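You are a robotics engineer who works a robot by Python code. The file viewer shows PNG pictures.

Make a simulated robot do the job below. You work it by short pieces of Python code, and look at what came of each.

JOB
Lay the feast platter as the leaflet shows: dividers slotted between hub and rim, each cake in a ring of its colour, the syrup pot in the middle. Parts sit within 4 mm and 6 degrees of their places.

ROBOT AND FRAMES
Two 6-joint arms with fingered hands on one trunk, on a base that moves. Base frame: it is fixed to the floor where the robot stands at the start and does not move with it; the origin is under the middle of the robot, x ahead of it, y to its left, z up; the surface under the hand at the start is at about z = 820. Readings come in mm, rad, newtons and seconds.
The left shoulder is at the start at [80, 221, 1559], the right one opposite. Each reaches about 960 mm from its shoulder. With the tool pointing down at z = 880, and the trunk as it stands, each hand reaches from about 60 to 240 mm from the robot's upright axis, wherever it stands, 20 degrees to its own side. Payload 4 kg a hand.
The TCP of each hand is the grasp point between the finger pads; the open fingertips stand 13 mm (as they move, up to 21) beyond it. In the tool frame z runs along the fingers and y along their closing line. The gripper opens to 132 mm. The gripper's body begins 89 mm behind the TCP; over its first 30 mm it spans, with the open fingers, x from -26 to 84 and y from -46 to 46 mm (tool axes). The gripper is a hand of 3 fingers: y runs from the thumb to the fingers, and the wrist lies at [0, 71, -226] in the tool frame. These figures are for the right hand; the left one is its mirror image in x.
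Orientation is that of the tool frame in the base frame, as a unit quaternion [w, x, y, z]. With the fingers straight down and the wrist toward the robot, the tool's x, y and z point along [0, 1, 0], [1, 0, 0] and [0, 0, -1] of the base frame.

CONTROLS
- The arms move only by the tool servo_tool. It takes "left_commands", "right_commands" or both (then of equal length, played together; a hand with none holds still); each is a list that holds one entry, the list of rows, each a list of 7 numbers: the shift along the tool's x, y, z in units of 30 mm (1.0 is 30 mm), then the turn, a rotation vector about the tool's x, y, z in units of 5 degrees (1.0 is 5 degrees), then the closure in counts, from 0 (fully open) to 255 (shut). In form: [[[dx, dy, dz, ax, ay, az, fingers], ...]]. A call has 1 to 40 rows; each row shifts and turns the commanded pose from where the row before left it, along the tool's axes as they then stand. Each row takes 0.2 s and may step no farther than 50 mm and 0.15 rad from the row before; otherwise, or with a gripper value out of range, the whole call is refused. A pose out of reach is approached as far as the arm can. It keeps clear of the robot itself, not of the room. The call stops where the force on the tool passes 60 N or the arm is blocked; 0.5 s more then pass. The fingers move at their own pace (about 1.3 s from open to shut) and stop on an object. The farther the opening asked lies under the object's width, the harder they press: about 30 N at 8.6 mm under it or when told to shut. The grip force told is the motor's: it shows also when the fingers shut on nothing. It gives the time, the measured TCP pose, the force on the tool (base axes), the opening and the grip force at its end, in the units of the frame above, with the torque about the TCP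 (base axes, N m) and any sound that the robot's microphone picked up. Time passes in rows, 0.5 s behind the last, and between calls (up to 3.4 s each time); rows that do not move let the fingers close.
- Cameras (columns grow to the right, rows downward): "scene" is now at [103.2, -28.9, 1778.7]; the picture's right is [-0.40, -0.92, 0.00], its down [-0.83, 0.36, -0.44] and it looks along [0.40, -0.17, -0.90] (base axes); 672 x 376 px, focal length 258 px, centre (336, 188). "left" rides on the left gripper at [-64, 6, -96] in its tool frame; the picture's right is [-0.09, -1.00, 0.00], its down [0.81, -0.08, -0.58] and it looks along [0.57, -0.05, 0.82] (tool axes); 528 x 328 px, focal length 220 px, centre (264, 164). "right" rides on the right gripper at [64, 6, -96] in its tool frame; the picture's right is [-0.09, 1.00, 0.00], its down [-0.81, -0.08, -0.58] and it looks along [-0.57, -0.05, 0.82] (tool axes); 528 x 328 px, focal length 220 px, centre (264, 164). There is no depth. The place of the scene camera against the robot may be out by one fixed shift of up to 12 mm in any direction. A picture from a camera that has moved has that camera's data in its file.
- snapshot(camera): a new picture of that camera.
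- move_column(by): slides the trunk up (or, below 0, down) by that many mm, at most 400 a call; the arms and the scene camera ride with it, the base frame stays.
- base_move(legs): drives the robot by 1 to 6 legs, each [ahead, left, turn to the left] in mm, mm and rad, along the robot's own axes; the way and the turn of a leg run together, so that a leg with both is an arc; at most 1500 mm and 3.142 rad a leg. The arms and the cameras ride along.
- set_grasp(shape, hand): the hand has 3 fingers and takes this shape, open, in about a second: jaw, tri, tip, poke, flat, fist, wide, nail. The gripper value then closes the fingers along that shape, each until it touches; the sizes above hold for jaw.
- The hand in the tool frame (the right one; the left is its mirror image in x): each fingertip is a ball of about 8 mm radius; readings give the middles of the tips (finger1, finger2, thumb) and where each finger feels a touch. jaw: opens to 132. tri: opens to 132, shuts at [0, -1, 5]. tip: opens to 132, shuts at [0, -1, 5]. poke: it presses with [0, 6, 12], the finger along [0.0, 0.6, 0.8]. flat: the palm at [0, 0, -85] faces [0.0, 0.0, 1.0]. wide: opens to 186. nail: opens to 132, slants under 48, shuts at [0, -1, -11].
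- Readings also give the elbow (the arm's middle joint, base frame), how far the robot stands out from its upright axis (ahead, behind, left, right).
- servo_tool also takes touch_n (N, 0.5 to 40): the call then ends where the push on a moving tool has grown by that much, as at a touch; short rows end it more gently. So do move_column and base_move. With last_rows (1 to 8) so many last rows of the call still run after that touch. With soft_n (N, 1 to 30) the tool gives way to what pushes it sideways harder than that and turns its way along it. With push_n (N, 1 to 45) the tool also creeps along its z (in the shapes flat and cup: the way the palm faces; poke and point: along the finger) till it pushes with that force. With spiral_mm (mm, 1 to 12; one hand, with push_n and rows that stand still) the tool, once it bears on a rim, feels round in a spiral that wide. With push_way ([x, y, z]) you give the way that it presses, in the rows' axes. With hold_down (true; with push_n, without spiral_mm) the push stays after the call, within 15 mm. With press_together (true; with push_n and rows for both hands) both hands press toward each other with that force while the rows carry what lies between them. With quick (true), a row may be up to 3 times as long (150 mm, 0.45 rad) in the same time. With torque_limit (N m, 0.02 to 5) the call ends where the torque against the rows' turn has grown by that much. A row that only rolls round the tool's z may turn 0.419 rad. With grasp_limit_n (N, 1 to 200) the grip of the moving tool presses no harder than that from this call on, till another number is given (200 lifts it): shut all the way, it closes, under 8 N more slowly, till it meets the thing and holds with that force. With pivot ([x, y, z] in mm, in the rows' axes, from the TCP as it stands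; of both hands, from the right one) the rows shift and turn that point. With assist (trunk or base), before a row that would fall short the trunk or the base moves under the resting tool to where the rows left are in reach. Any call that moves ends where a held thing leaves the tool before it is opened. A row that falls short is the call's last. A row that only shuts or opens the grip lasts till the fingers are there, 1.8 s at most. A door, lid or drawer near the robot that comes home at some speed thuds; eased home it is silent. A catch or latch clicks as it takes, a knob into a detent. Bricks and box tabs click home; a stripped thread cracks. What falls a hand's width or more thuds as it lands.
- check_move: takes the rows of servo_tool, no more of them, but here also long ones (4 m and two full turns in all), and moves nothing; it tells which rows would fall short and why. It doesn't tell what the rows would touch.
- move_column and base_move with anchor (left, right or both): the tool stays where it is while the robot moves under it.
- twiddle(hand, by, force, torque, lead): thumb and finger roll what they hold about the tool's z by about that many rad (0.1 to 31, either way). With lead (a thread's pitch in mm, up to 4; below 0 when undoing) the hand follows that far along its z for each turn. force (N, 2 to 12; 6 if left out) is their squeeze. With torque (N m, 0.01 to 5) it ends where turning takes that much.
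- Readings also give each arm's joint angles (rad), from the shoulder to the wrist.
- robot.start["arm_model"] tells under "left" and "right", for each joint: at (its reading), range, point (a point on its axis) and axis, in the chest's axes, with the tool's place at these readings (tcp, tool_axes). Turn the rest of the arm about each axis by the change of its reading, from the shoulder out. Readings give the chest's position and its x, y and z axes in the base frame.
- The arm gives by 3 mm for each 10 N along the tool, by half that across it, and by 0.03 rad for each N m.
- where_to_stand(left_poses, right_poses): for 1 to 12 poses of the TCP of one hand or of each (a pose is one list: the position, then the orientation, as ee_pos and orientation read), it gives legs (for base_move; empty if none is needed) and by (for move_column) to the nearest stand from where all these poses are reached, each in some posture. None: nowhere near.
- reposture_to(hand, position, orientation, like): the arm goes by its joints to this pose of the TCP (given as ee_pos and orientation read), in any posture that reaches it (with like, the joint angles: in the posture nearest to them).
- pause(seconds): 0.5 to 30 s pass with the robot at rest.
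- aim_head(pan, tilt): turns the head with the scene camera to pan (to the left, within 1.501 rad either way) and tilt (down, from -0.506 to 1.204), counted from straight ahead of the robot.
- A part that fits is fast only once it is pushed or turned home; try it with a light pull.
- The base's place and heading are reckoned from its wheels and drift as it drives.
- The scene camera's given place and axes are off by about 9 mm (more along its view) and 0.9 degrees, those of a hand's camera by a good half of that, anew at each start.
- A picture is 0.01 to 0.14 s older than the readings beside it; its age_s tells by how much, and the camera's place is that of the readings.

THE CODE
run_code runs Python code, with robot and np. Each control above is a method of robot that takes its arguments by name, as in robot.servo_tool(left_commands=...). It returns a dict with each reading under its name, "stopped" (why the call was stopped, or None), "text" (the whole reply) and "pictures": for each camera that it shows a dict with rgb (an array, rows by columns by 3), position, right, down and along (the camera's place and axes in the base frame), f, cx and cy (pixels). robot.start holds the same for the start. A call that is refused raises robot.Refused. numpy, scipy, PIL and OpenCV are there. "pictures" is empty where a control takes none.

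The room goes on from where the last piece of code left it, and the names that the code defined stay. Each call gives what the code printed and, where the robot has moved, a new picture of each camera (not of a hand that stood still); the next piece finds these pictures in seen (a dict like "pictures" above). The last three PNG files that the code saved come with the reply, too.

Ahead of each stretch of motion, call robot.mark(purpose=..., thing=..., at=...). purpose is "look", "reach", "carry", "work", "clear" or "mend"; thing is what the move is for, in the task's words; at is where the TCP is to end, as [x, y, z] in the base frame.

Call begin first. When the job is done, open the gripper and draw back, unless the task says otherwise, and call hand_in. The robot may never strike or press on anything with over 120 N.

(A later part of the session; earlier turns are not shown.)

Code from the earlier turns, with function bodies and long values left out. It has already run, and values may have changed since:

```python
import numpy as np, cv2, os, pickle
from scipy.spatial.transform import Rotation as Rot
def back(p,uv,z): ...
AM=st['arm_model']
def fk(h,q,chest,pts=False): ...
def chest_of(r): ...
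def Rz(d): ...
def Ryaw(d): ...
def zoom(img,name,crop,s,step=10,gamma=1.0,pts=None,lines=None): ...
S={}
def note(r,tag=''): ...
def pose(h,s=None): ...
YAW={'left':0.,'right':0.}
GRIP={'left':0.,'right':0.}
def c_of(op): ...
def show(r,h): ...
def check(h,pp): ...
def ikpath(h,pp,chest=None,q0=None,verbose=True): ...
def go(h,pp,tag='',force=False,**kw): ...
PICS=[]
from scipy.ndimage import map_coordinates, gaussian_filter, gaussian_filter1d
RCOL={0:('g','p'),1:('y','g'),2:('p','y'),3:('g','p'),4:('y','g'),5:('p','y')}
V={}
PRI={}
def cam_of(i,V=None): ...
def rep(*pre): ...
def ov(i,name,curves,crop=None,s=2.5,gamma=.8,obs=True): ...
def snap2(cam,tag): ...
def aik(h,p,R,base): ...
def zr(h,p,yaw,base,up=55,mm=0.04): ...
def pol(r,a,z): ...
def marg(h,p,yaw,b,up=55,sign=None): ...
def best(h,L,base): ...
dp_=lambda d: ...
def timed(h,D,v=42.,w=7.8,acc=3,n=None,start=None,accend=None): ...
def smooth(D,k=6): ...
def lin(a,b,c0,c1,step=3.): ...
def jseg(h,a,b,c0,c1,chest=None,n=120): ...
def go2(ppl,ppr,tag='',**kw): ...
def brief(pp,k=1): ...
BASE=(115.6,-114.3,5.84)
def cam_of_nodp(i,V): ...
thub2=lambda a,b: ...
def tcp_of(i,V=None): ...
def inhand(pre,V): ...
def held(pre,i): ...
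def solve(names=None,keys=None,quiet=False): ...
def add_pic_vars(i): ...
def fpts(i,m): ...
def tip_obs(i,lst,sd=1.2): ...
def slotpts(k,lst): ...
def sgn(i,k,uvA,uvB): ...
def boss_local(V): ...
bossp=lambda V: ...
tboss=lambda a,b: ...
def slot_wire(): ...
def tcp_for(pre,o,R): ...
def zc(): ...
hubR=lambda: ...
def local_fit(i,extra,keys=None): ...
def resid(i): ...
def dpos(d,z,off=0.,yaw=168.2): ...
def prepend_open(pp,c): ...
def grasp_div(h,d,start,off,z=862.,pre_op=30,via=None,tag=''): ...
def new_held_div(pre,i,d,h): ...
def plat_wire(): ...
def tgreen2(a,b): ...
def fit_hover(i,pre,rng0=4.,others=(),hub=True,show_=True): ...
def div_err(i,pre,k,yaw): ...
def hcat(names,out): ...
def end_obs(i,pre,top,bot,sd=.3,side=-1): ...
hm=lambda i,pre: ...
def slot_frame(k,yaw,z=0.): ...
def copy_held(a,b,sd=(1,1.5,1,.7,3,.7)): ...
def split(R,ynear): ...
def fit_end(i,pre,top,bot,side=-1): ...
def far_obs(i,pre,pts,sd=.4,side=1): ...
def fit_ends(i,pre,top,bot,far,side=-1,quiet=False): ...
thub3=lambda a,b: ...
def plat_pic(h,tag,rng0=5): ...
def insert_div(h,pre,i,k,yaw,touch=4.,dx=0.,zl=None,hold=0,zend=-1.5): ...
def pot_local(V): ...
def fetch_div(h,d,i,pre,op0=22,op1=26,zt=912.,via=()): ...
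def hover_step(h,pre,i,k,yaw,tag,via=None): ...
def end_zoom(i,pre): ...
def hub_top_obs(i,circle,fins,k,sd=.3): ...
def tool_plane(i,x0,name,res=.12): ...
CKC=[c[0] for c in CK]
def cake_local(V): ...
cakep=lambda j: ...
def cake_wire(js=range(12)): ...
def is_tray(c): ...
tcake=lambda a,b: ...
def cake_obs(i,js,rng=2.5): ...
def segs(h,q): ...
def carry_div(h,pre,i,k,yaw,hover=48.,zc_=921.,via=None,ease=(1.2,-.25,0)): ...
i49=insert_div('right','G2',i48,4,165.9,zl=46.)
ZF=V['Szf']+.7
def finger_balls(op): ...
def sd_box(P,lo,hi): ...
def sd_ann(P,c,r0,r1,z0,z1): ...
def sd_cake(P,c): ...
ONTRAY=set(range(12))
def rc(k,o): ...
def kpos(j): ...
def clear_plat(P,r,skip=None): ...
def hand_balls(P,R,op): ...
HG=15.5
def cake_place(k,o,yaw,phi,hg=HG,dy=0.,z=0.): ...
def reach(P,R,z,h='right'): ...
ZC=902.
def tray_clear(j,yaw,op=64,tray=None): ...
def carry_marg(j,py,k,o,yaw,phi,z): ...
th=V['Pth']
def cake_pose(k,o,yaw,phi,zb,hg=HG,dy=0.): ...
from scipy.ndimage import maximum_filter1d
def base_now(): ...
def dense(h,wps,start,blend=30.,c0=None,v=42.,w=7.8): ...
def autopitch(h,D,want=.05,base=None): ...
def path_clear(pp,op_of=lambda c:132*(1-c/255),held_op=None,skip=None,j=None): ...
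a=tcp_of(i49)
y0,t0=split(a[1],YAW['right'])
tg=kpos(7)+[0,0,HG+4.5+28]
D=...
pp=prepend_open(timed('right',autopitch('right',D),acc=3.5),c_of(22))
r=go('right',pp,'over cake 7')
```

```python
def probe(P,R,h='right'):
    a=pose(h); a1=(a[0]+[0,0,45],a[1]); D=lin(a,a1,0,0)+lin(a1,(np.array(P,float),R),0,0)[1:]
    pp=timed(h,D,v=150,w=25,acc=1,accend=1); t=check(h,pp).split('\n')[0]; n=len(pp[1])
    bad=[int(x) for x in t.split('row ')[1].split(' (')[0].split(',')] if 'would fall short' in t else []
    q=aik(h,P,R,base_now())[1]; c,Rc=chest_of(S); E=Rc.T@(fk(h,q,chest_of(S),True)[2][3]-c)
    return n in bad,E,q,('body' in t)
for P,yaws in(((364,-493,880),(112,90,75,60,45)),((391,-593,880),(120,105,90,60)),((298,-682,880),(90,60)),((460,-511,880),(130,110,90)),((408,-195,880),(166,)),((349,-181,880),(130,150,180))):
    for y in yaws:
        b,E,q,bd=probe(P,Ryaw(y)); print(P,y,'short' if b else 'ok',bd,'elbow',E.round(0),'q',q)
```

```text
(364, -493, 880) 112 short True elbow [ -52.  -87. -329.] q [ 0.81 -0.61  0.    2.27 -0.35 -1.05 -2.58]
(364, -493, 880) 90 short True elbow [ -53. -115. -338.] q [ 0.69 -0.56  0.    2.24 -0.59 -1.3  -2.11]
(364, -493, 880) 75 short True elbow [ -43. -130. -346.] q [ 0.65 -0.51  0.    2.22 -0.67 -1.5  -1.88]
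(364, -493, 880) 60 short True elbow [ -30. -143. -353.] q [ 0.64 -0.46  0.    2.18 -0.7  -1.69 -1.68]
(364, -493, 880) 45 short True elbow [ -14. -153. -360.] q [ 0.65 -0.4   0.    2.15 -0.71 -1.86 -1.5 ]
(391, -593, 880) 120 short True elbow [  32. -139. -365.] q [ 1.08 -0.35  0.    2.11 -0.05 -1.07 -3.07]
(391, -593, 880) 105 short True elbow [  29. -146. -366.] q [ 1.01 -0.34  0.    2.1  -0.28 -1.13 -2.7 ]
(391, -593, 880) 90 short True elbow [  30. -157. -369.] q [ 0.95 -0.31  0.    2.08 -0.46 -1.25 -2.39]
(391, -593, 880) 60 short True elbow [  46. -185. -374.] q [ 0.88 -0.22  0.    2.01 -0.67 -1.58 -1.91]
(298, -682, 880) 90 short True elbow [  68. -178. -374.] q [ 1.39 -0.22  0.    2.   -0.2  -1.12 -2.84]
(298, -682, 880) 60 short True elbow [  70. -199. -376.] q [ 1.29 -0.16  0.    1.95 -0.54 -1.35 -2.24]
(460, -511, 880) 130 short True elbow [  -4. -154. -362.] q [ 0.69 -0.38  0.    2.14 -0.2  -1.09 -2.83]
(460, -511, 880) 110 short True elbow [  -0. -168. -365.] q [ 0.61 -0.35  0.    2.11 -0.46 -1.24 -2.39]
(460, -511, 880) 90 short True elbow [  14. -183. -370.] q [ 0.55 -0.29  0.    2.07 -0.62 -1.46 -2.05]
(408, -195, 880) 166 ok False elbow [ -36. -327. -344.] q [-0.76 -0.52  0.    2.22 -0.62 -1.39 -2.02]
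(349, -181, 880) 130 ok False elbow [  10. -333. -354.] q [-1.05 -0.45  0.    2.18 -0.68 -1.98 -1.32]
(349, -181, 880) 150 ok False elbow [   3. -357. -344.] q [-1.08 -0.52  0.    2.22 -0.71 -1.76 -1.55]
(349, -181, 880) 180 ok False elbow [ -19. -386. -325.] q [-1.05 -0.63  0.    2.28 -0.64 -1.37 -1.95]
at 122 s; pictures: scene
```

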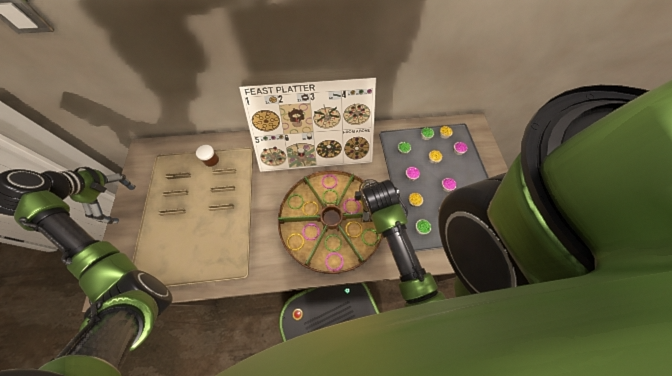

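```python
def probe2(wps,h='right'):
    a=pose(h); D=dense(h,[(a[0]+[0,0,45],166,0)]+wps,a,10,c0=0)
    pp=timed(h,D,v=22,w=5,acc=1,accend=1); t=check(h,pp).split('\n')[0]; n=len(pp[1])
    bad=[int(x) for x in t.split('row ')[1].split(' (')[0].split(',')] if 'would fall short' in t else []
    c,Rc=chest_of(S); out=[]
    for k,(P,R,_,y) in enumerate(pp[1]):
        q=aik(h,P,R,base_now())[1]; E=Rc.T@(fk(h,q,chest_of(S),True)[2][3]-c)
        if (k+1 in bad)!=(k in bad) or k==n-1: out.append((k+1,'X' if k+1 in bad else 'ok',P.round().tolist(),round(y),E.round().tolist(),q[:2].round(2).tolist()))
    print(t[-420:] if bad else t); print(out)
probe2([((460,-511,900),110,0)])
probe2([((520,-400,900),130,0),((560,-546,900),100,0),((478,-650,900),90,0),((391,-593,900),90,0)])
probe2([((520,-400,900),130,0),((560,-546,900),100,0),((478,-650,900),80,0),((369,-729,900),60,0),((298,-682,900),60,0)])
```

```text
right hand would fall short: row 6, 7, 8, 9, 10, 11, 12, 13, 14 (row 6: the arm would meet the robot's body; short by 10.0 mm and 0.052 rad; another posture of the arm reaches the last pose; with assist the robot looks for a place from which the rows are in reach)
[(6, 'X', [460.0, -388.0, 903.0], 147, [-77.0, -182.0, -343.0], [0.25, -0.53]), (14, 'X', [460.0, -511.0, 900.0], 110, [2.0, -170.0, -366.0], [0.61, -0.34])]
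every row is in reach
[(27, 'ok', [391.0, -593.0, 900.0], 90, [32.0, -160.0, -369.0], [0.95, -0.3])]
every row is in reach
[(32, 'ok', [298.0, -682.0, 900.0], 60, [70.0, -202.0, -376.0], [1.29, -0.15])]
at 122 s; pictures: scene
```

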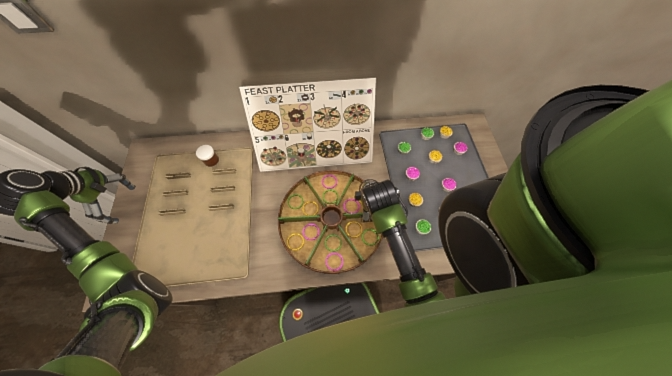

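```python
pre_=[((520,-400,900),130,0),((560,-546,900),100,0)]
for wps in ([((391,-593,900),100,0),((330,-470,900),100,0)],[((391,-593,900),60,0),((330,-450,900),60,0)],[((460,-511,900),110,0),((400,-420,900),110,0)],[((330,-650,900),80,0),((280,-520,900),80,0)],[((500,-450,900),110,0),((400,-380,900),110,0)]):
    probe2(pre_+wps)
```

```text
right hand would fall short: row 26, 27, 28, 29, 30 (row 26: the arm would meet the robot's body; short by 12.0 mm and 0.0 rad; no clear posture reaches the last pose from here; it does with the base 100.0 mm ahead and 0.0 to the left; it does with the tool turned by [0.209, -0.157, 0.0] rad about the base axes; with assist the robot looks for a place from which the rows are in reach)
[(26, 'X', [369.0, -548.0, 900.0], 100, [-3.0, -114.0, -352.0], [0.94, -0.46]), (30, 'X', [330.0, -470.0, 900.0], 100, [-83.0, -73.0, -309.0], [0.75, -0.71])]
right hand would fall short: row 28, 29, 30, 31 (row 28: the arm would meet the robot's body; short by 19.0 mm and 0.0 rad; no clear posture reaches the last pose from here; it does with the base 71.0 mm ahead and 71.0 to the left; it does with the tool turned by [-0.227, 0.14, 0.0] rad about the base axes; with assist the robot looks for a place from which the rows are in reach)
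[(28, 'X', [356.0, -510.0, 900.0], 60, [-19.0, -137.0, -355.0], [0.72, -0.44]), (31, 'X', [330.0, -450.0, 900.0], 60, [-82.0, -132.0, -331.0], [0.52, -0.6])]
right hand would fall short: row 23, 24, 25, 26 (row 23: the arm would meet the robot's body; short by 21.0 mm and 0.0 rad; no clear posture reaches the last pose from here; it does with the base -71.0 mm ahead and 71.0 to the left; it does with the tool turned by [-0.244, -0.087, 0.0] rad about the base axes; with assist the robot looks for a place from which the rows are in reach)
[(23, 'X', [435.0, -473.0, 900.0], 110, [-38.0, -158.0, -354.0], [0.51, -0.45]), (26, 'X', [400.0, -420.0, 900.0], 110, [-98.0, -169.0, -331.0], [0.29, -0.6])]
right hand would fall short: row 34 (row 34: the arm would meet the robot's body; short by 7.0 mm and 0.0 rad; the last pose is in reach with the trunk moved by 100.0 mm; with assist the robot looks for a place from which the rows are in reach)
[(34, 'X', [280.0, -520.0, 900.0], 80, [-8.0, -44.0, -322.0], [1.13, -0.65])]
every row is in reach
[(27, 'ok', [400.0, -380.0, 900.0], 110, [-108.0, -213.0, -329.0], [0.04, -0.61])]
at 122 s; pictures: scene
```

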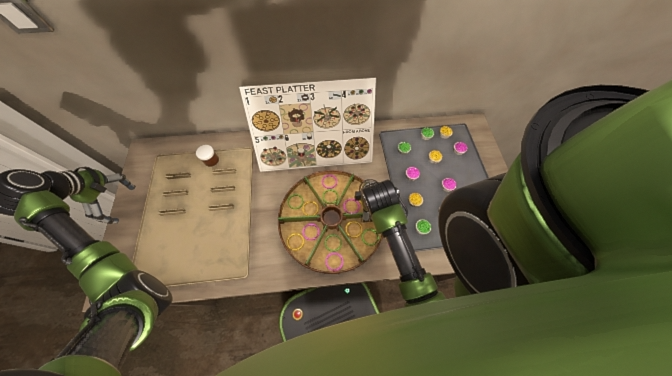

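```python
import inspect
rep('ck_','K','pot_','T0','P','S','H1','ztray','right','left','scene')
```

```text
ck_rb=20.85(0.15) ck_rt=24.89(0.08) ck_h=19.83(0.26) ck_rd=24.24(0.14) ck_hd=21.25(0.31)
K0x=603.88(0.59) K0y=-767.52(0.72) K0a=-0.00(0.01) K1x=557.62(0.37) K1y=-545.54(0.39) K1a=-0.00(0.01) K2x=477.96(0.44) K2y=-649.56(0.50) K2a=-0.00(0.01) K3x=297.97(0.65) K3y=-682.04(0.71) K3a=-0.00(0.01) K4x=704.09(0.60) K4y=-677.78(0.60) K4a=-0.00(0.01) K5x=668.73(0.47) K5y=-562.92(0.45) K5a=0.00(0.01) K6x=390.93(0.44) K6y=-593.02(0.43) K6a=-0.00(0.01) K7x=364.20(0.40) K7y=-493.12(0.41) K7a=-0.00(0.01) K8x=688.27(0.68) K8y=-751.18(0.80) K8a=0.00(0.01) K9x=597.62(0.50) K9y=-657.44(0.55) K9a=-0.00(0.01) K10x=460.28(0.36) K10y=-511.29(0.36) K10a=-0.00(0.01) K11x=368.88(0.55) K11y=-728.89(0.67) K11a=-0.00(0.01)
pot_r=26.00(5.00) pot_rl=28.00(5.00) pot_h=62.00(8.00) pot_hl=10.00(5.00)
T0x=843.00(20.00) T0y=147.00(20.00) T0a=0.00(0.01)
Pcx=485.92(0.20) Pcy=-215.23(0.24) Pz=833.18(1.07) Pth=-14.16(0.05) PR1=81.96(0.08) PR2=141.01(0.13) Prr=25.34(0.02)
SRw=173.14(0.56) Szf=829.80(1.09) SRf=159.99(0.25) Shf=21.30(0.35) Sda=0.01(0.05) Sgt=5.18(0.17) Sgo=6.34(0.19) Sgi=2.71(0.22) Sbr=30.03(0.06) Sbh=4.22(0.29) Sbx=0.12(0.08) Sby=0.00(0.06)
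H1x=485.89(1.00) H1y=-216.00(1.00) H1a=16.25(0.50)
ztray=827.64(1.11)
right0=1.13(0.28) right1=-4.08(0.63) right2=-7.75(0.94) right3=0.25(0.05) right4=-0.01(0.05) right5=0.05(0.05) right6=0.10(0.13)
left0=-1.43(0.22) left1=-2.11(0.60) left2=2.29(0.89) left3=0.23(0.03) left4=0.32(0.04) left5=0.60(0.04) left6=-0.17(0.09)
scene0=5.84(3.91) scene1=-1.96(3.59) scene2=-3.37(2.94) scene3=-0.50(0.21) scene4=0.61(0.23) scene5=0.04(0.11) scene6=-0.08(0.28)
at 122 s; pictures: none, as the robot has not moved
```

```python
i50=snap2('scene','s122'); print(i50)
zoom(PICS[i50]['rgb'],'a.png',(0,0,672,376),2,step=20,gamma=.8)
zoom(PICS[i49]['rgb'],'b.png',(0,0,528,328),2,step=20,gamma=.8)
```

```text
pic 50 scene s122
50
at 122 s; pictures: a.png, b.png
```

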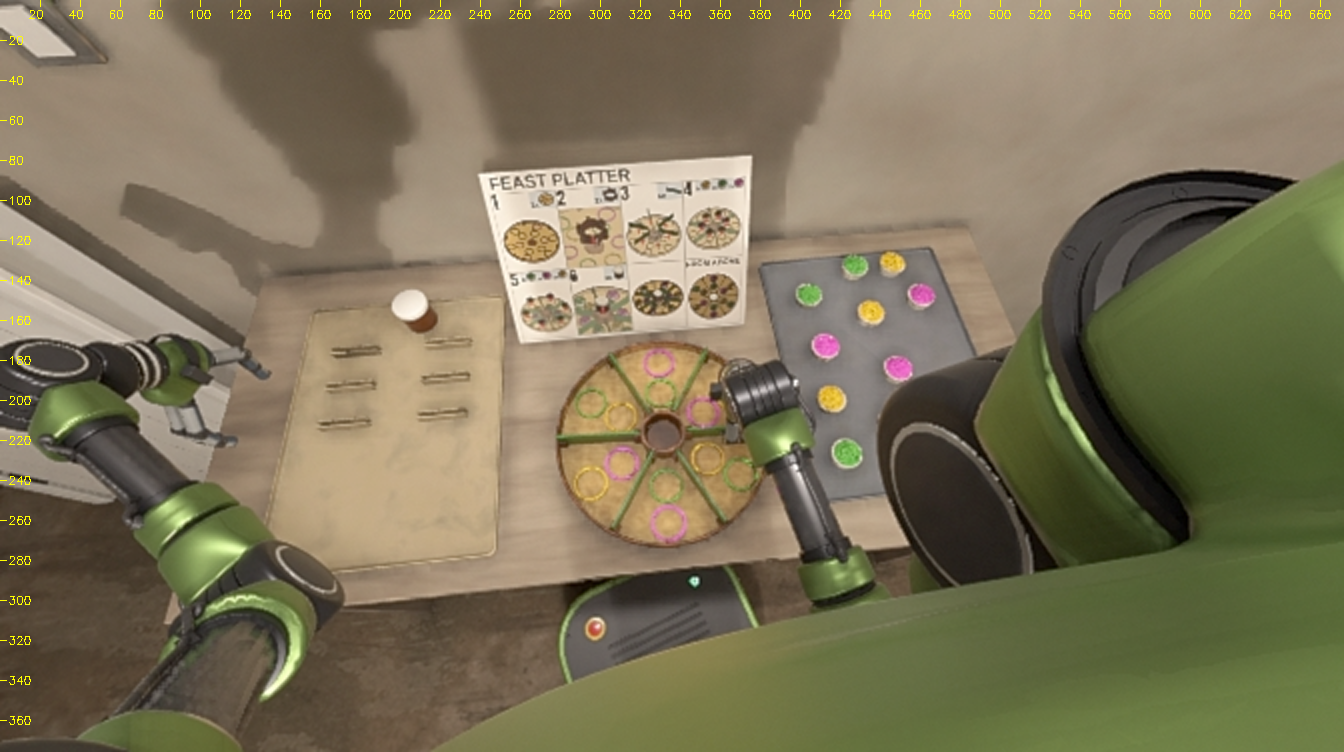

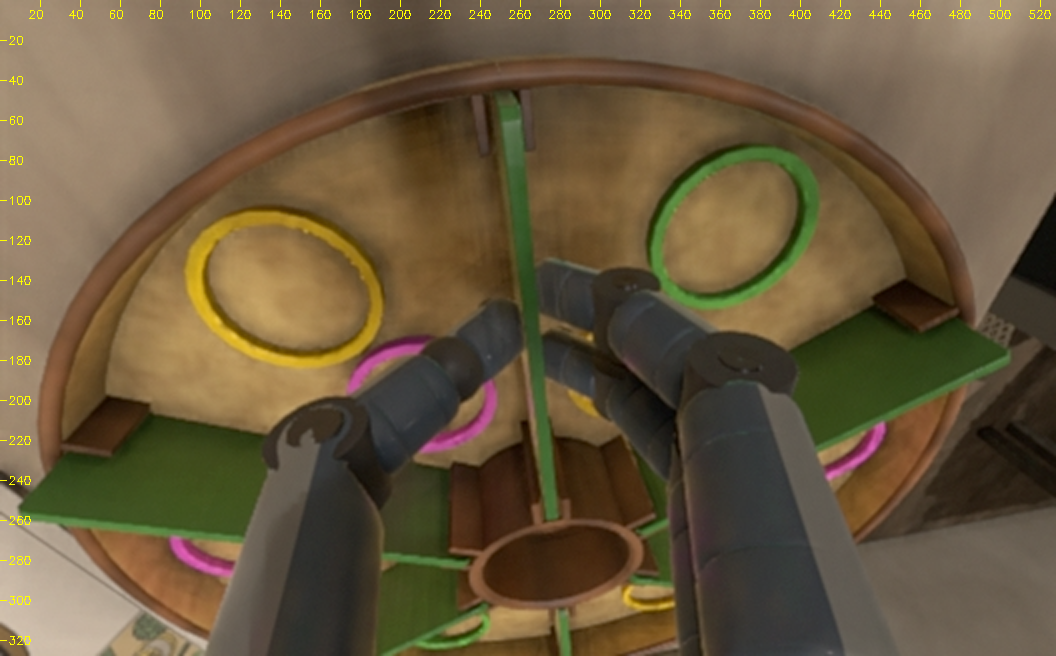

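```python
def elbow_xy(q,h='right'):
    m=AM[h]; P=np.array(m['point']); u=P[3]-P[1]; au0=np.arctan2(-u[2],u[0]); au=au0-(q[1]-m['at'][1]); lu=np.linalg.norm(u); az=-q[0] if h=='right' else q[0]
    return np.array([P[1][0]+lu*np.cos(au)*np.cos(az),P[1][1]+lu*np.cos(au)*np.sin(az),-lu*np.sin(au)])
print(elbow_xy(np.array(S['right_joint angles'])), np.array(S['chest axes'])@(np.array(S['right_elbow'])-S['chest position']))
def reach2(P,R,z,base=None,h='right'):
    mm,q=aik(h,P,R,(*(base or BASE),z))
    if q is None: return mm,q
    E=elbow_xy(q,h); em=(np.hypot(E[0]+110,E[1])-198)/150
    return min(mm,em),q
for z in (1585,1520,1441):
    print('trunk',z)
    for j in range(12):
        s=''.join(('#' if m>.1 else '+' if m>.03 else '.') for m in [min(reach2(kpos(j)+[0,0,20],Ryaw(y),z)[0],reach2(np.r_[kpos(j)[:2],ZC],Ryaw(y),z)[0]) for y in range(-220,201,10)])
        print('%2d %s'%(j,CKC[j]),s)
    print('     '+''.join('%-5d'%y for y in range(-220,201,50)))
print([ (k,round(th+60*k)) for k in range(6)])
```

```text
[ -71.76 -209.23 -347.2 ] [ -67.65 -209.58 -346.15]
trunk 1585
 0 p ...........................................
 1 p +.############++.......+############+.#####
 2 p #############+......++#############.#######
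 3 p #########++........+############.+#########
 4 g ...........................................
 5 g #.+#######...................+#######.+####
 6 g +##########+.........++#########++.++######
 7 g .........+##+..........+#+.................
 8 y ...........................................
 9 y .########...................########.######
10 y ....+########+..........+########+......+##
11 y ############++....++#############.#########
     -220 -170 -120 -70  -20  30   80   130  180  
trunk 1520
 0 p +#####.......................######.+#####.
 1 p +.##########+............+##########+.#####
 2 p ##########+.............##########+.#######
 3 p #######+.............+##########.+#########
 4 g ..####+........................#####..####+
 5 g #.+############.........+############.+####
 6 g .+#######+..............#######+.....+#####
 7 g ..........+................................
 8 y ...........................................
 9 y .############++.......++###########+.######
10 y .....+#####+..............######+........+#
11 y #########+...........+###########.#########
     -220 -170 -120 -70  -20  30   80   130  180  
trunk 1441
 0 p +##########.............###########.+######
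 1 p ..########+................+########..#####
 2 p #########................+########+.#######
 3 p ######.................+########..########.
 4 g ..#########................#########..#####
 5 g #..#########+..............+#########..####
 6 g .+######.................+#####+.....+#####
 7 g ...........................................
 8 y .#######.....................######+.######
 9 y .+#########..............+#########+.+#####
10 y .....+###+.................+####+........+#
11 y #######+................########+.+########
     -220 -170 -120 -70  -20  30   80   130  180  
[(0, -14), (1, 46), (2, 106), (3, 166), (4, 226), (5, 286)]
at 122 s; pictures: none, as the robot has not moved
```

```python
SCHED=((54,-8),(42,-4),(30,2),(18,9),(12,13),(4.8,13))
def place_m(k,yaw,z,base=None):
    a=min(reach2(*cake_pose(k,0,yaw,ph,zb)[2:],z,base)[0] for zb,ph in SCHED)
    b=min(reach2(*cake_pose(k,0,yaw,max(0,ph),zb)[2:],z,base)[0] for zb,ph in SCHED)
    return a,b
for z in(1585,1550,1520):
    print('trunk',z)
    for k in range(6):
        a=th+60*k; a=(a+190)%360-190
        print(k,round(a),' '.join('%+d:%.2f/%.2f'%(d,*place_m(k,a+d,z)) for d in(-10,-5,0,5,10)))
for z in(1585,1520,1441):
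    print('outer, trunk',z)
    for k in range(6):
        s=''.join(('#' if m>.1 else '+' if m>.03 else '.') for m in [min(reach2(rc(k,1)+[0,0,20],Ryaw(y),z)[0],reach2(np.r_[rc(k,1)[:2],ZC],Ryaw(y),z)[0]) for y in range(-220,201,10)])
        print('%2d %s'%(k,RCOL[k][1]),s,round(th+60*k+90),round(th+60*k-90))
    print('     '+''.join('%-5d'%y for y in range(-220,201,50)))
```

```text
trunk 1585
0 -14 -10:0.05/0.00 -5:0.03/-0.02 +0:0.01/-0.05 +5:-0.00/-0.06 +10:-0.02/-0.08
1 46 -10:-0.03/-0.09 -5:-0.02/-0.08 +0:-0.01/-0.07 +5:0.00/-0.06 +10:0.02/-0.04
2 106 -10:0.08/0.08 -5:0.11/0.11 +0:0.15/0.15 +5:0.19/0.19 +10:0.23/0.23
3 166 -10:0.64/0.64 -5:0.71/0.69 +0:0.69/0.68 +5:0.67/0.66 +10:0.65/0.65
4 -134 -10:-0.18/-0.18 -5:-0.22/-0.22 +0:-0.24/-0.24 +5:-0.23/-0.23 +10:-0.22/-0.22
5 -74 -10:0.33/0.33 -5:0.28/0.28 +0:0.23/0.23 +5:0.19/0.19 +10:0.15/0.15
trunk 1550
0 -14 -10:-0.07/-0.10 -5:-0.09/-0.13 +0:-0.11/-0.15 +5:-0.13/-0.17 +10:-0.14/-0.19
1 46 -10:-0.15/-0.20 -5:-0.14/-0.19 +0:-0.13/-0.18 +5:-0.12/-0.17 +10:-0.10/-0.15
2 106 -10:-0.02/-0.02 -5:0.02/0.02 +0:0.06/0.06 +5:0.10/0.10 +10:0.15/0.15
3 166 -10:0.58/0.58 -5:0.61/0.61 +0:0.60/0.60 +5:0.60/0.59 +10:0.60/0.59
4 -134 -10:-0.21/-0.21 -5:-0.26/-0.26 +0:-0.29/-0.29 +5:-0.30/-0.30 +10:-0.28/-0.28
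5 -74 -10:0.26/0.26 -5:0.21/0.21 +0:0.16/0.16 +5:0.11/0.11 +10:0.06/0.06
trunk 1520
0 -14 -10:-0.17/-0.18 -5:-0.19/-0.21 +0:-0.21/-0.23 +5:-0.23/-0.26 +10:-0.24/-0.27
1 46 -10:-0.25/-0.29 -5:-0.25/-0.28 +0:-0.24/-0.27 +5:-0.22/-0.25 +10:-0.20/-0.23
2 106 -10:-0.09/-0.09 -5:-0.05/-0.05 +0:-0.01/-0.01 +5:0.04/0.04 +10:0.08/0.08
3 166 -10:0.52/0.52 -5:0.51/0.51 +0:0.51/0.50 +5:0.50/0.50 +10:0.50/0.49
4 -134 -10:-0.23/-0.23 -5:-0.29/-0.29 +0:-0.32/-0.32 +5:-0.33/-0.33 +10:-0.32/-0.32
5 -74 -10:0.20/0.20 -5:0.14/0.14 +0:0.09/0.09 +5:0.04/0.04 +10:-0.00/-0.00
outer, trunk 1585
 0 p #####.#############++......+#############.# 76 -104
 1 g #######.#############++.....++############# 136 -44
 2 y ########+.############+.........+########## 196 16
 3 p #########.###########+..........+########## 256 76
 4 g ####+............+..........+###########+.. 316 136
 5 y ###+.###########+..........+###########+.## 376 196
     -220 -170 -120 -70  -20  30   80   130  180  
outer, trunk 1520
 0 p #####.###########.............+##########.# 76 -104
 1 g #######.###########.............########### 136 -44
 2 y ########+.##########..............+######## 196 16
 3 p #########.#########+..............+######## 256 76
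 4 g ####..........................+#########... 316 136
 5 y ###..++#######+..............+#########..++ 376 196
     -220 -170 -120 -70  -20  30   80   130  180  
outer, trunk 1441
 0 p ####+.+########.................########+.+ 76 -104
 1 g ######+.+########.................########+ 136 -44
 2 y ########..########+.................####### 196 16
 3 p +########.########..................+###### 256 76
 4 g ####............................########... 316 136
 5 y ###..++######..................########..++ 376 196
     -220 -170 -120 -70  -20  30   80   130  180
at 122 s; pictures: none, as the robot has not moved
```

```python
for zb,ph in SCHED:
    m,q=reach2(*cake_pose(4,0,-134,ph,zb)[2:],1585); print(zb,ph,round(m,2),q.round(2),elbow_xy(q).round())
for zb,ph in SCHED[3:]:
    m,q=reach2(*cake_pose(4,0,226,ph,zb)[2:],1585); print(zb,ph,round(m,2),q.round(2),elbow_xy(q).round())
print(BASE)
```

```text
54 -8 0.22 [-0.04 -0.49  0.    1.88  0.41 -0.97  2.32] [ -66. -226. -350.]
42 -4 0.15 [ 0.02 -0.51  0.    1.84  0.52 -0.91  2.18] [ -74. -217. -346.]
30 2 0.03 [ 0.13 -0.54  0.    1.8   0.71 -0.86  1.94] [ -82. -200. -342.]
18 9 -0.14 [ 0.29 -0.55  0.    1.73  0.95 -0.89  1.63] [ -82. -175. -340.]
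12 13 -0.24 [ 0.39 -0.55  0.    1.68  1.07 -0.94  1.46] [ -76. -159. -340.]
4.8 13 -0.22 [ 0.39 -0.54  0.    1.65  1.08 -0.93  1.44] [ -73. -160. -342.]
18 9 -0.14 [ 0.29 -0.55  0.    1.73  0.95 -0.89  1.63] [ -82. -175. -340.]
12 13 -0.24 [ 0.39 -0.55  0.    1.68  1.07 -0.94  1.46] [ -76. -159. -340.]
4.8 13 -0.22 [ 0.39 -0.54  0.    1.65  1.08 -0.93  1.44] [ -73. -160. -342.]
(115.6, -114.3, 5.84)
at 122 s; pictures: none, as the robot has not moved
```

```python
q=cam_of(i50)
print('table edge',back(q,np.array([[100,302.],[300,287],[430,274]]),820).round())
nrm=np.array([np.cos(np.radians(-11)),np.sin(np.radians(-11))]); tg_=np.array([-nrm[1],nrm[0]])
print('edge dist',(back(q,np.array([[100,302.],[300,287],[430,274]]),820)[:,:2]-BASE[:2])@nrm)
POS={k:{d:[cake_pose(k,0,th+60*k+d,ph,zb)[2:] for zb,ph in (SCHED[0],SCHED[2],SCHED[4],SCHED[5])] for d in(-8,0,8)} for k in range(6)}
def inner_m(base,z=1585):
    return [max(min(reach2(P,R,z,base)[0] for P,R in POS[k][d]) for d in POS[k]) for k in range(6)]
res=[]
for dn in(-120,-90,-60,-30,0,30):
    for dt in(-160,-120,-80,-40,0,40):
        for hd in(-30,-20,-11,-3,6):
            b=(*(np.array(BASE[:2])+dn*nrm+dt*tg_),hd); m=inner_m(b); res.append((min(m),dn,dt,hd,np.round(m,2)))
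res.sort(key=lambda x:-x[0])
for r in res[:20]: print(r)
```

```text
table edge [[ 453.  518.  820.]
 [ 311.  -58.  820.]
 [ 223. -456.  820.]]
edge dist [210.13 181.25 170.96]
(np.float64(-0.0035631004169749403), 30, -40, 6, array([ 0.07, -0.  ,  0.16,  0.63,  0.14,  0.38]))
(np.float64(-0.05534721106016263), 0, 40, -3, array([ 0.05,  0.05,  0.28,  0.69, -0.06,  0.28]))
(np.float64(-0.15550498250633704), -30, 40, 6, array([ 0.03,  0.04,  0.29,  0.54, -0.16,  0.24]))
(np.float64(-0.1930959912709835), 30, 40, -3, array([ 0.02,  0.01,  0.22,  0.67, -0.19,  0.27]))
(np.float64(-0.20486751445152399), 0, 0, 6, array([ 0.04,  0.01,  0.21,  0.69, -0.2 ,  0.31]))
(np.float64(-0.26684028545505595), 30, 0, 6, array([ 0.01, -0.02,  0.16,  0.64, -0.27,  0.3 ]))
(np.float64(-0.31993147896495905), 0, 40, 6, array([ 0.  ,  0.01,  0.24,  0.63, -0.32,  0.23]))
(np.float64(-0.4823374706258297), 30, 40, 6, array([-0.04, -0.04,  0.18,  0.58, -0.48,  0.21]))
(np.float64(-1.0023120754552612), 30, 0, -3, array([ 0.07, -1.  ,  0.21,  0.65,  0.16,  0.35]))
(np.float64(-1.004206690445011), 30, 40, -11, array([-1.  , -1.  ,  0.27,  0.69,  0.11,  0.31]))
(np.float64(-1.0069625452367887), -30, 0, 6, array([-1.  , -1.01,  0.27,  0.61, -0.1 ,  0.32]))
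(np.float64(-1.0121255155910123), 0, -40, 6, array([ 0.09, -1.01,  0.21,  0.72,  0.17,  0.4 ]))
(np.float64(-1.0147790212846002), -60, 40, 6, array([-1.01, -1.01,  0.35,  0.46,  0.01,  0.27]))
(np.float64(-1.0169313483204605), 0, 0, -3, array([-1.01, -1.02,  0.26,  0.71,  0.15,  0.36]))
(np.float64(-1.0182416437688484), -30, 40, -3, array([-1.02, -1.01,  0.33,  0.6 ,  0.08,  0.3 ]))
(np.float64(-1.0203018783026159), 0, 40, -11, array([-1.02, -1.02,  0.33,  0.7 ,  0.18,  0.32]))
(np.float64(-1.0206309588772065), 30, -80, 6, array([ 0.13, -1.02,  0.17,  0.62,  0.34,  0.45]))
(np.float64(-1.0226558200012252), -60, 0, 6, array([-1.02, -1.02,  0.32,  0.54,  0.03,  0.33]))
(np.float64(-1.0230372796298732), 30, -40, -3, array([ 0.12, -1.02,  0.21,  0.61,  0.33,  0.44]))
(np.float64(-1.0234406184511682), 30, 0, -11, array([-1.01, -1.02,  0.26,  0.65,  0.34,  0.39]))
at 122 s; pictures: none, as the robot has not moved
```

```python
YS=np.arange(-250,231,10)
def relbranch(P,y,base,z):
    m,q=reach2(P,Ryaw(y),z,base)
    return m,q
def best_branch(P,base,z,yaws):
    out={-1:(-9,None),1:(-9,None)}
    for y in yaws:
        m1,q=reach2(P+[0,0,20],Ryaw(y),z,base); m2,_=reach2(np.r_[P[:2],ZC],Ryaw(y),z,base)
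        if q is None: continue
        s=1 if q[6]<0 else -1; m=min(m1,m2)
        if m>out[s][0]: out[s]=(m,y)
    return out
def evalB(base,z,verbose=False):
    ms={}
    ms['k4i']=max(min(reach2(P,R,z,base)[0] for P,R in POS[4][d]) for d in POS[4])
    for k in range(6):
        a=th+60*k; o=best_branch(rc(k,1),base,z,[a+s*90+d for s in(1,-1) for d in(-20,0,20)]); ms['o%d'%k]=max(o[1][0],o[-1][0])
    for j in(0,3,4,7,8,9,11):
        o=best_branch(kpos(j),base,z,range(-180,180,20)); ms['c%d'%j]=min(o[1][0],o[-1][0])
    return ms
res=[]
for dn in(-30,0,20):
    for dt in(-120,-80,-40,0):
        for hd in(-25,-18,-11,-3):
            for z in(1400,1440,1480,1520):
                b=(*(np.array(BASE[:2])+dn*nrm+dt*tg_),hd); m=evalB(b,z); res.append((round(min(m.values()),2),dn,dt,hd,z,min(m,key=m.get)))
res.sort(key=lambda x:-x[0])
for r in res[:25]: print(r)
```

```text
(np.float64(0.29), 0, -80, -25, 1400, 'c7')
(np.float64(0.26), -30, -120, -18, 1400, 'c3')
(np.float64(0.26), 0, -120, -25, 1400, 'o2')
(np.float64(0.25), 20, -80, -25, 1440, 'c7')
(np.float64(0.23), -30, -80, -18, 1400, 'c7')
(np.float64(0.22), 20, -80, -25, 1400, 'c3')
(np.float64(0.2), 20, 0, -25, 1400, 'c7')
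(np.float64(0.18), 0, -80, -18, 1440, 'c7')
(np.float64(0.18), 20, -120, -25, 1400, 'c3')
(np.float64(0.18), 20, -40, -25, 1400, 'c7')
(np.float64(0.16), -30, -120, -11, 1400, 'c7')
(np.float64(0.16), -30, 0, -11, 1400, 'c7')
(np.float64(0.16), 0, -120, -25, 1440, 'c8')
(np.float64(0.16), 0, -120, -18, 1480, 'c8')
(np.float64(0.16), 20, -120, -25, 1440, 'c3')
(np.float64(0.15), -30, -120, -11, 1440, 'c7')
(np.float64(0.15), 0, -120, -18, 1400, 'c3')
(np.float64(0.15), 0, -80, -18, 1400, 'c7')
(np.float64(0.15), 0, 0, -18, 1400, 'c7')
(np.float64(0.15), 20, -120, -18, 1480, 'c3')
(np.float64(0.14), -30, -80, -11, 1440, 'c7')
(np.float64(0.14), 0, -40, -18, 1440, 'c7')
(np.float64(0.13), 0, -120, -18, 1440, 'c3')
(np.float64(0.12), -30, -80, -11, 1400, 'c7')
(np.float64(0.12), 0, -120, -11, 1480, 'c3')
at 122 s; pictures: none, as the robot has not moved
```

```python
robot.mark(purpose='clear',thing='divider',at=[459.5,-326,1003])
c=float(round(c_of(24)))
r=robot.servo_tool(right_commands=[[[0,0,0,0,0,0,c]]]); note(r,'open div6'); GRIP['right']=c; show(r,'right')
assert r['right_opening']>15
r=robot.move_column(by=144); note(r,'column up'); show(r,'right'); print(r['chest position'],r['trunk travel left (down, up)'],r['robot x, y, heading'],r['left_ee_pos'])
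i51=plat_pic('right','above platter, trunk up')
ov(i51,'a.png',plat_wire(),s=2,obs=False)
```

```text
right t 122.7 stop None pos [ 459.6 -325.   858.2] yaw 166.08 tilt [-6.71  2.45] F [-0.4, 0.0, -0.5] T [0.0, 0.02, 0.03] open 24.2 grip 0.0 q [0.08, -0.506, 0.0, 2.175, -0.148, -1.112, -2.843] chest [118.8, -110.6, 1441.5]
right t 125.1 stop None pos [ 458.4 -325.  1002. ] yaw 166.08 tilt [-6.71  2.45] F [-0.1, -0.5, 0.8] T [0.01, 0.02, 0.02] open 24.7 grip 0.0 q [0.08, -0.506, 0.0, 2.176, -0.147, -1.112, -2.845] chest [120.3, -111.2, 1584.3]
[120.3, -111.2, 1584.3] [-838.0, 2.0] [115.5, -114.2, 0.102] [692.3, 379.5, 1088.2]
pic 51 right above platter, trunk up
rings n294 0.20  dp [ 0.22  1.11 -0.74 -0.06  0.01 -0.  ]
at 125 s; pictures: scene, right, left, a.png
```

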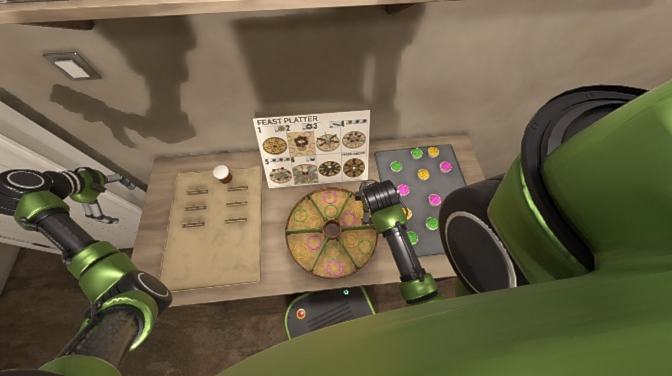

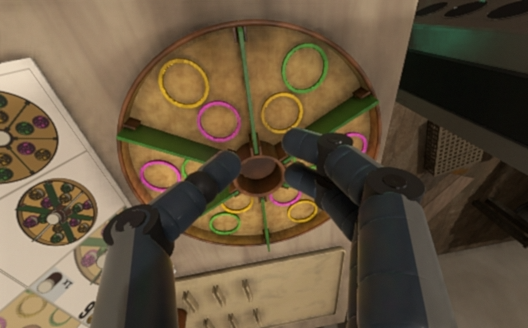

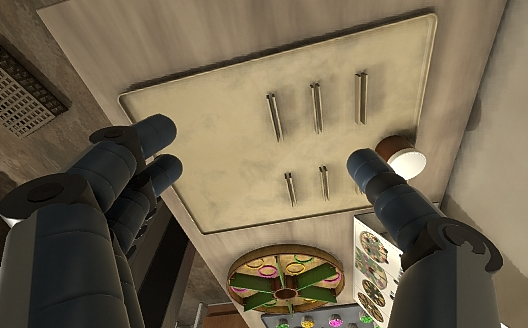

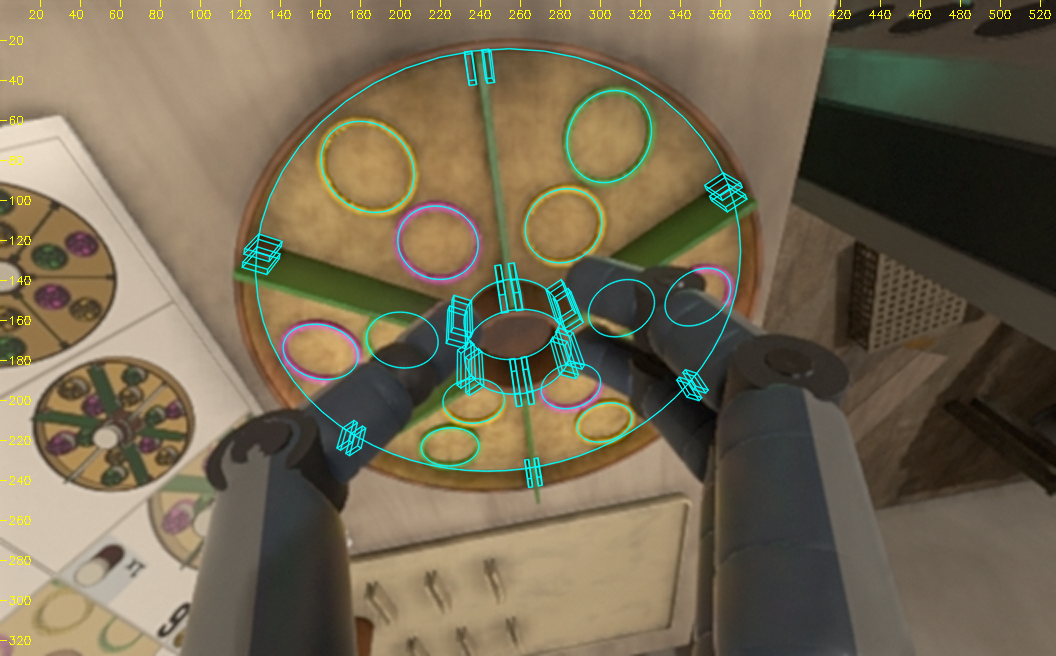

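```python
def probe(poses,h='right',verbose=True):
    """poses: list of (P,R); long rows"""
    a=pose(h); pp=(a,[(np.array(P,float),R,0,0) for P,R in poses]); t=check(h,pp)
    if verbose: print(t.split('\n')[0][:600])
    return t
def upto(j,y,z=ZC): return (np.r_[kpos(j)[:2],z],Ryaw(y))
def atc(j,y): return (kpos(j)+[0,0,HG+4.5],Ryaw(y))
def sched(k,y): return [cake_pose(k,0,y,ph,zb)[2:] for zb,ph in SCHED]
print('6 at 166 -> k3'); probe([(np.array([450,-480,950]),Ryaw(166)),upto(6,166),atc(6,166),upto(6,166),(np.array([440,-400,905]),Ryaw(166))]+sched(3,166))
print('6 at 166 direct -> k3'); probe([upto(6,166),atc(6,166),upto(6,166)]+sched(3,166))
print('6 at 180 direct -> k3'); probe([upto(6,180),atc(6,180),upto(6,180)]+sched(3,166))
for y in(40,30,20,10,0):
    print('7 at',y); probe([(np.array([520,-430,950]),Ryaw(110)),(np.array([460,-500,920]),Ryaw(60)),upto(7,y),atc(7,y)])
for k,y in((2,106),(1,54),(0,-22)):
    print('ring',k); probe([(np.array([480,-300,980]),Ryaw(max(y,100))),(np.array([500,-300,980]),Ryaw(y+0.))]+sched(k,y))
```

```text
6 at 166 -> k3
right hand would fall short: row 1, 2, 3, 4, 5 (row 1: joint 6 at its end (1 is at the shoulder); short by 129.0 mm and 0.087 rad; another posture of the arm reaches the last pose; with assist the robot looks for a place from which the rows are in reach)
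6 at 166 direct -> k3
right hand would fall short: row 1, 2, 3, 4 (row 1: joint 6 at its end (1 is at the shoulder); short by 259.0 mm and 0.105 rad; another posture of the arm reaches the last pose; with assist the robot looks for a place from which the rows are in reach)
6 at 180 direct -> k3
right hand would fall short: row 1, 2, 3, 4 (row 1: joint 6 at its end (1 is at the shoulder); short by 266.0 mm and 0.244 rad; another posture of the arm reaches the last pose; with assist the robot looks for a place from which the rows are in reach)
7 at 40
every row is in reach
7 at 30
every row is in reach
7 at 20
every row is in reach
7 at 10
every row is in reach
7 at 0
every row is in reach
ring 2
every row is in reach
ring 1
right hand would fall short: row 2, 3, 4, 5, 6, 7, 8 (row 2: joint 5 at its end (1 is at the shoulder); short by 8.0 mm and 0.332 rad; another posture of the arm reaches the last pose; with assist the robot looks for a place from which the rows are in reach)
ring 0
right hand would fall short: row 2, 3, 4, 5, 6, 7, 8 (row 2: joint 5 at its end (1 is at the shoulder); short by 15.0 mm and 1.658 rad; another posture of the arm reaches the last pose; with assist the robot looks for a place from which the rows are in reach)
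at 125 s; pictures: scene
```

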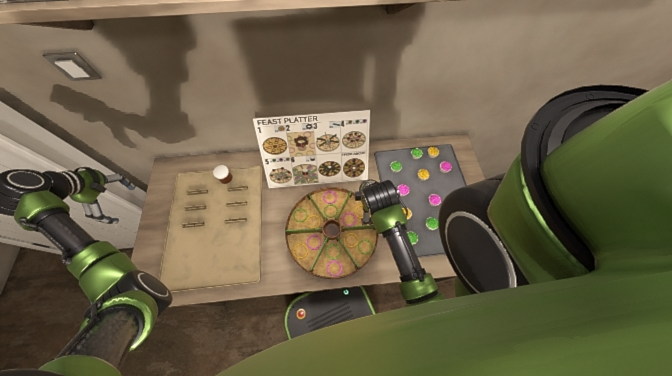

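```python
def marg_D(D,h='right',step=2):
    b=base_now(); ms=[];qs=[]
    for d in D[::step]+[D[-1]]:
        m,q=reach2(d[0],d[1],b[3],b[:3],h)
        if q is None: return m
        ms.append(m);qs.append(q)
    if np.abs(np.diff(np.array(qs),axis=0)).max()>1.5: return -2
    return min(ms)
def transfer(h,start,pre,goal_pts,c0,want=.06,blend=(25,45),bulges=(0,20,40,60,80,110,140),v=42.,w=7.8,verbose=True):
    """pre, goal_pts: lists of waypoints (P,yaw,closure[,tilt]); a via point between pre[-1] and goal_pts[0] is searched"""
    y0,t0=split(start[1],YAW[h]); A=pre[-1] if pre else (start[0],y0,c0,t0); B=goal_pts[0]
    a,b=np.array(A[0],float),np.array(B[0],float); d=(b-a)[:2]; L=np.linalg.norm(d); n=np.array([-d[1],d[0],0])/L
    ta=np.array(A[3]) if len(A)>3 else np.zeros(3); tb=np.array(B[3]) if len(B)>3 else np.zeros(3); best=None
    for bu in bulges:
        for s in((1,-1) if bu else (1,)):
            for fy in(.5,.35,.65):
                via=((a+b)/2+s*bu*n,A[1]+(B[1]-A[1])*fy,B[2],(ta+tb)/2)
                wps=list(pre)+[via]+list(goal_pts); bl=[blend]*len(pre)+[L]+[blend[::-1]]*(len(goal_pts)-1)
                D=autopitch(h,dense(h,wps,start,bl,c0=c0,v=v,w=w),want=min(want,.05)); m=marg_D(D,h)
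                tl=max(np.degrees(np.arccos(min(1,-x[1][2,2]))) for x in D)
                if best is None or m>best[0]+.005: best=(m,D,s*bu,fy,tl)
                if m>=min(want,.049): 
                    if verbose: print('transfer margin %.2f bulge %d fy %.2f tilt %.0f'%(m,s*bu,fy,tl))
                    return D
    if verbose: print('transfer BEST margin %.2f bulge %d fy %.2f tilt %.0f'%(best[0],*best[2:]))
    return best[1]
def tray_pic(h,tag,js=None,rng0=5):
    i=snap2(h,tag); add_pic_vars(i); js=sorted(js or ONTRAY)
    for k_ in range(6): PRI['p%d_%d'%(i,k_)]=(0,1.2 if k_<3 else .15)
    for rng in(rng0,3,2): n=cake_obs(i,js,rng); local_fit(i,[])
    resid(i); return i
C64=float(round(c_of(64))); HOV=26
print([(y,round(tray_clear(6,y),1)) for y in range(60,111,10)])
j,py=6,92
D=transfer('right',pose('right'),[],[(kpos(j)+[0,0,20+HOV+30],py,C64),(kpos(j)+[0,0,20+HOV],py,C64)],GRIP['right'])
pp=timed('right',D); brief(pp); print(check('right',pp)[:300]); print(path_clear(pp,j=j))
D2=transfer('right',atc(j,py),[(np.r_[kpos(j)[:2],ZC+3],py,255)],[(cake_pose(3,0,166,0,54)[2],166,255)],255)
pp2=timed('right',D2); brief(pp2)
probe([x[:2] for x in pp[1][::2]]+[atc(j,py)]+[x[:2] for x in pp2[1]]+sched(3,166))
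```

```text
[(60, np.float64(26.3)), (70, np.float64(26.7)), (80, np.float64(24.3)), (90, np.float64(22.8)), (100, np.float64(23.8)), (110, np.float64(23.8))]
transfer margin 0.06 bulge 110 fy 0.65 tilt 7
[(462, -334, 999, 164, 7), (470, -351, 994, 158, 7), (480, -377, 986, 151, 6), (489, -403, 978, 143, 5), (495, -429, 969, 135, 5), (497, -456, 960, 128, 4), (495, -483, 951, 120, 3), (485, -511, 940, 112, 3), (461, -539, 928, 105, 2), (429, -564, 917, 99, 1), (403, -584, 904, 94, 0), (392, -592, 885, 92, 0), (391, -593, 874, 92, 0)]
every row is in reach
right fingertips at the last pose, as now bent (base frame): [[379.0, -573.0, 868.0], [403.0, -573.0, 868.0], [392.0, -614.0, 869.0]]

transfer margin 0.06 bulge -140 fy 0.35 tilt 0
[(391, -593, 861, 92, 0), (392, -592, 888, 92, 0), (412, -565, 905, 96, 0), (437, -533, 905, 100, 0), (461, -501, 905, 104, 0), (482, -467, 905, 109, 0), (492, -428, 905, 116, 0), (492, -389, 905, 123, 0), (485, -352, 905, 131, 0), (473, -317, 905, 138, 0), (458, -283, 905, 146, 0), (441, -250, 905, 153, 0), (424, -223, 905, 160, 0), (413, -204, 905, 164, 0), (407, -195, 905, 166, 0)]
every row is in reach
at 125 s; pictures: scene
```

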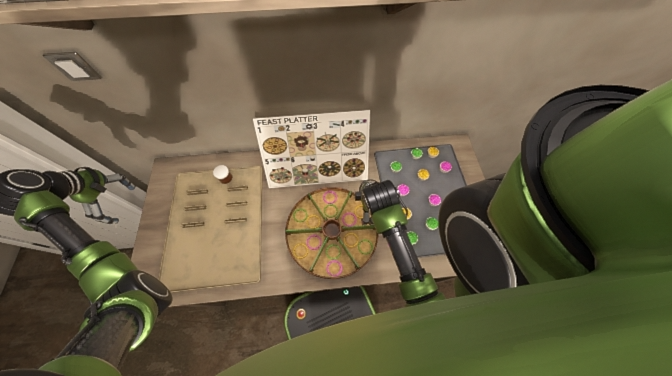

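```python
robot.mark(purpose='reach',thing='green cake',at=(kpos(j)+[0,0,20]).round().tolist())
go('right',pp,'to cake 6',grasp_limit_n=6)
i=tray_pic('right','over cake 6'); iK=i
print(tcp_of(i)[0]-kpos(j), split(tcp_of(i)[1],py))
ov(i,'a.png',cake_wire(sorted(ONTRAY)),s=2.5)
```

```text
right t 128.2 stop None pos [ 392.1 -592.3  874.5] yaw 92.18 tilt [-0.23 -0.  ] F [1.1, -0.3, -0.3] T [0.0, 0.03, -0.01] open 63.8 grip 0.0 q [0.974, -0.271, 0.0, 1.614, -0.559, -0.843, -2.21] chest [120.5, -111.5, 1584.3]
   rows 13 err [1.17 0.72 0.86] log 33
pic 52 right over cake 6
K1 n37 0.68 | K2 n39 0.44 | K4 n6 1.09 | K5 n37 0.30 | K6 n10 0.87 | K7 n33 0.87 | K8 n11 0.79 | K9 n17 0.46 | K11 n5 0.60  dp [ 0.22  1.6   0.63 -0.16  0.04 -0.17]
[ 1.41 -0.14 46.99] (np.float64(91.95427140424351), array([-0.,  0., -0.]))
at 128 s; pictures: scene, right, a.png
```

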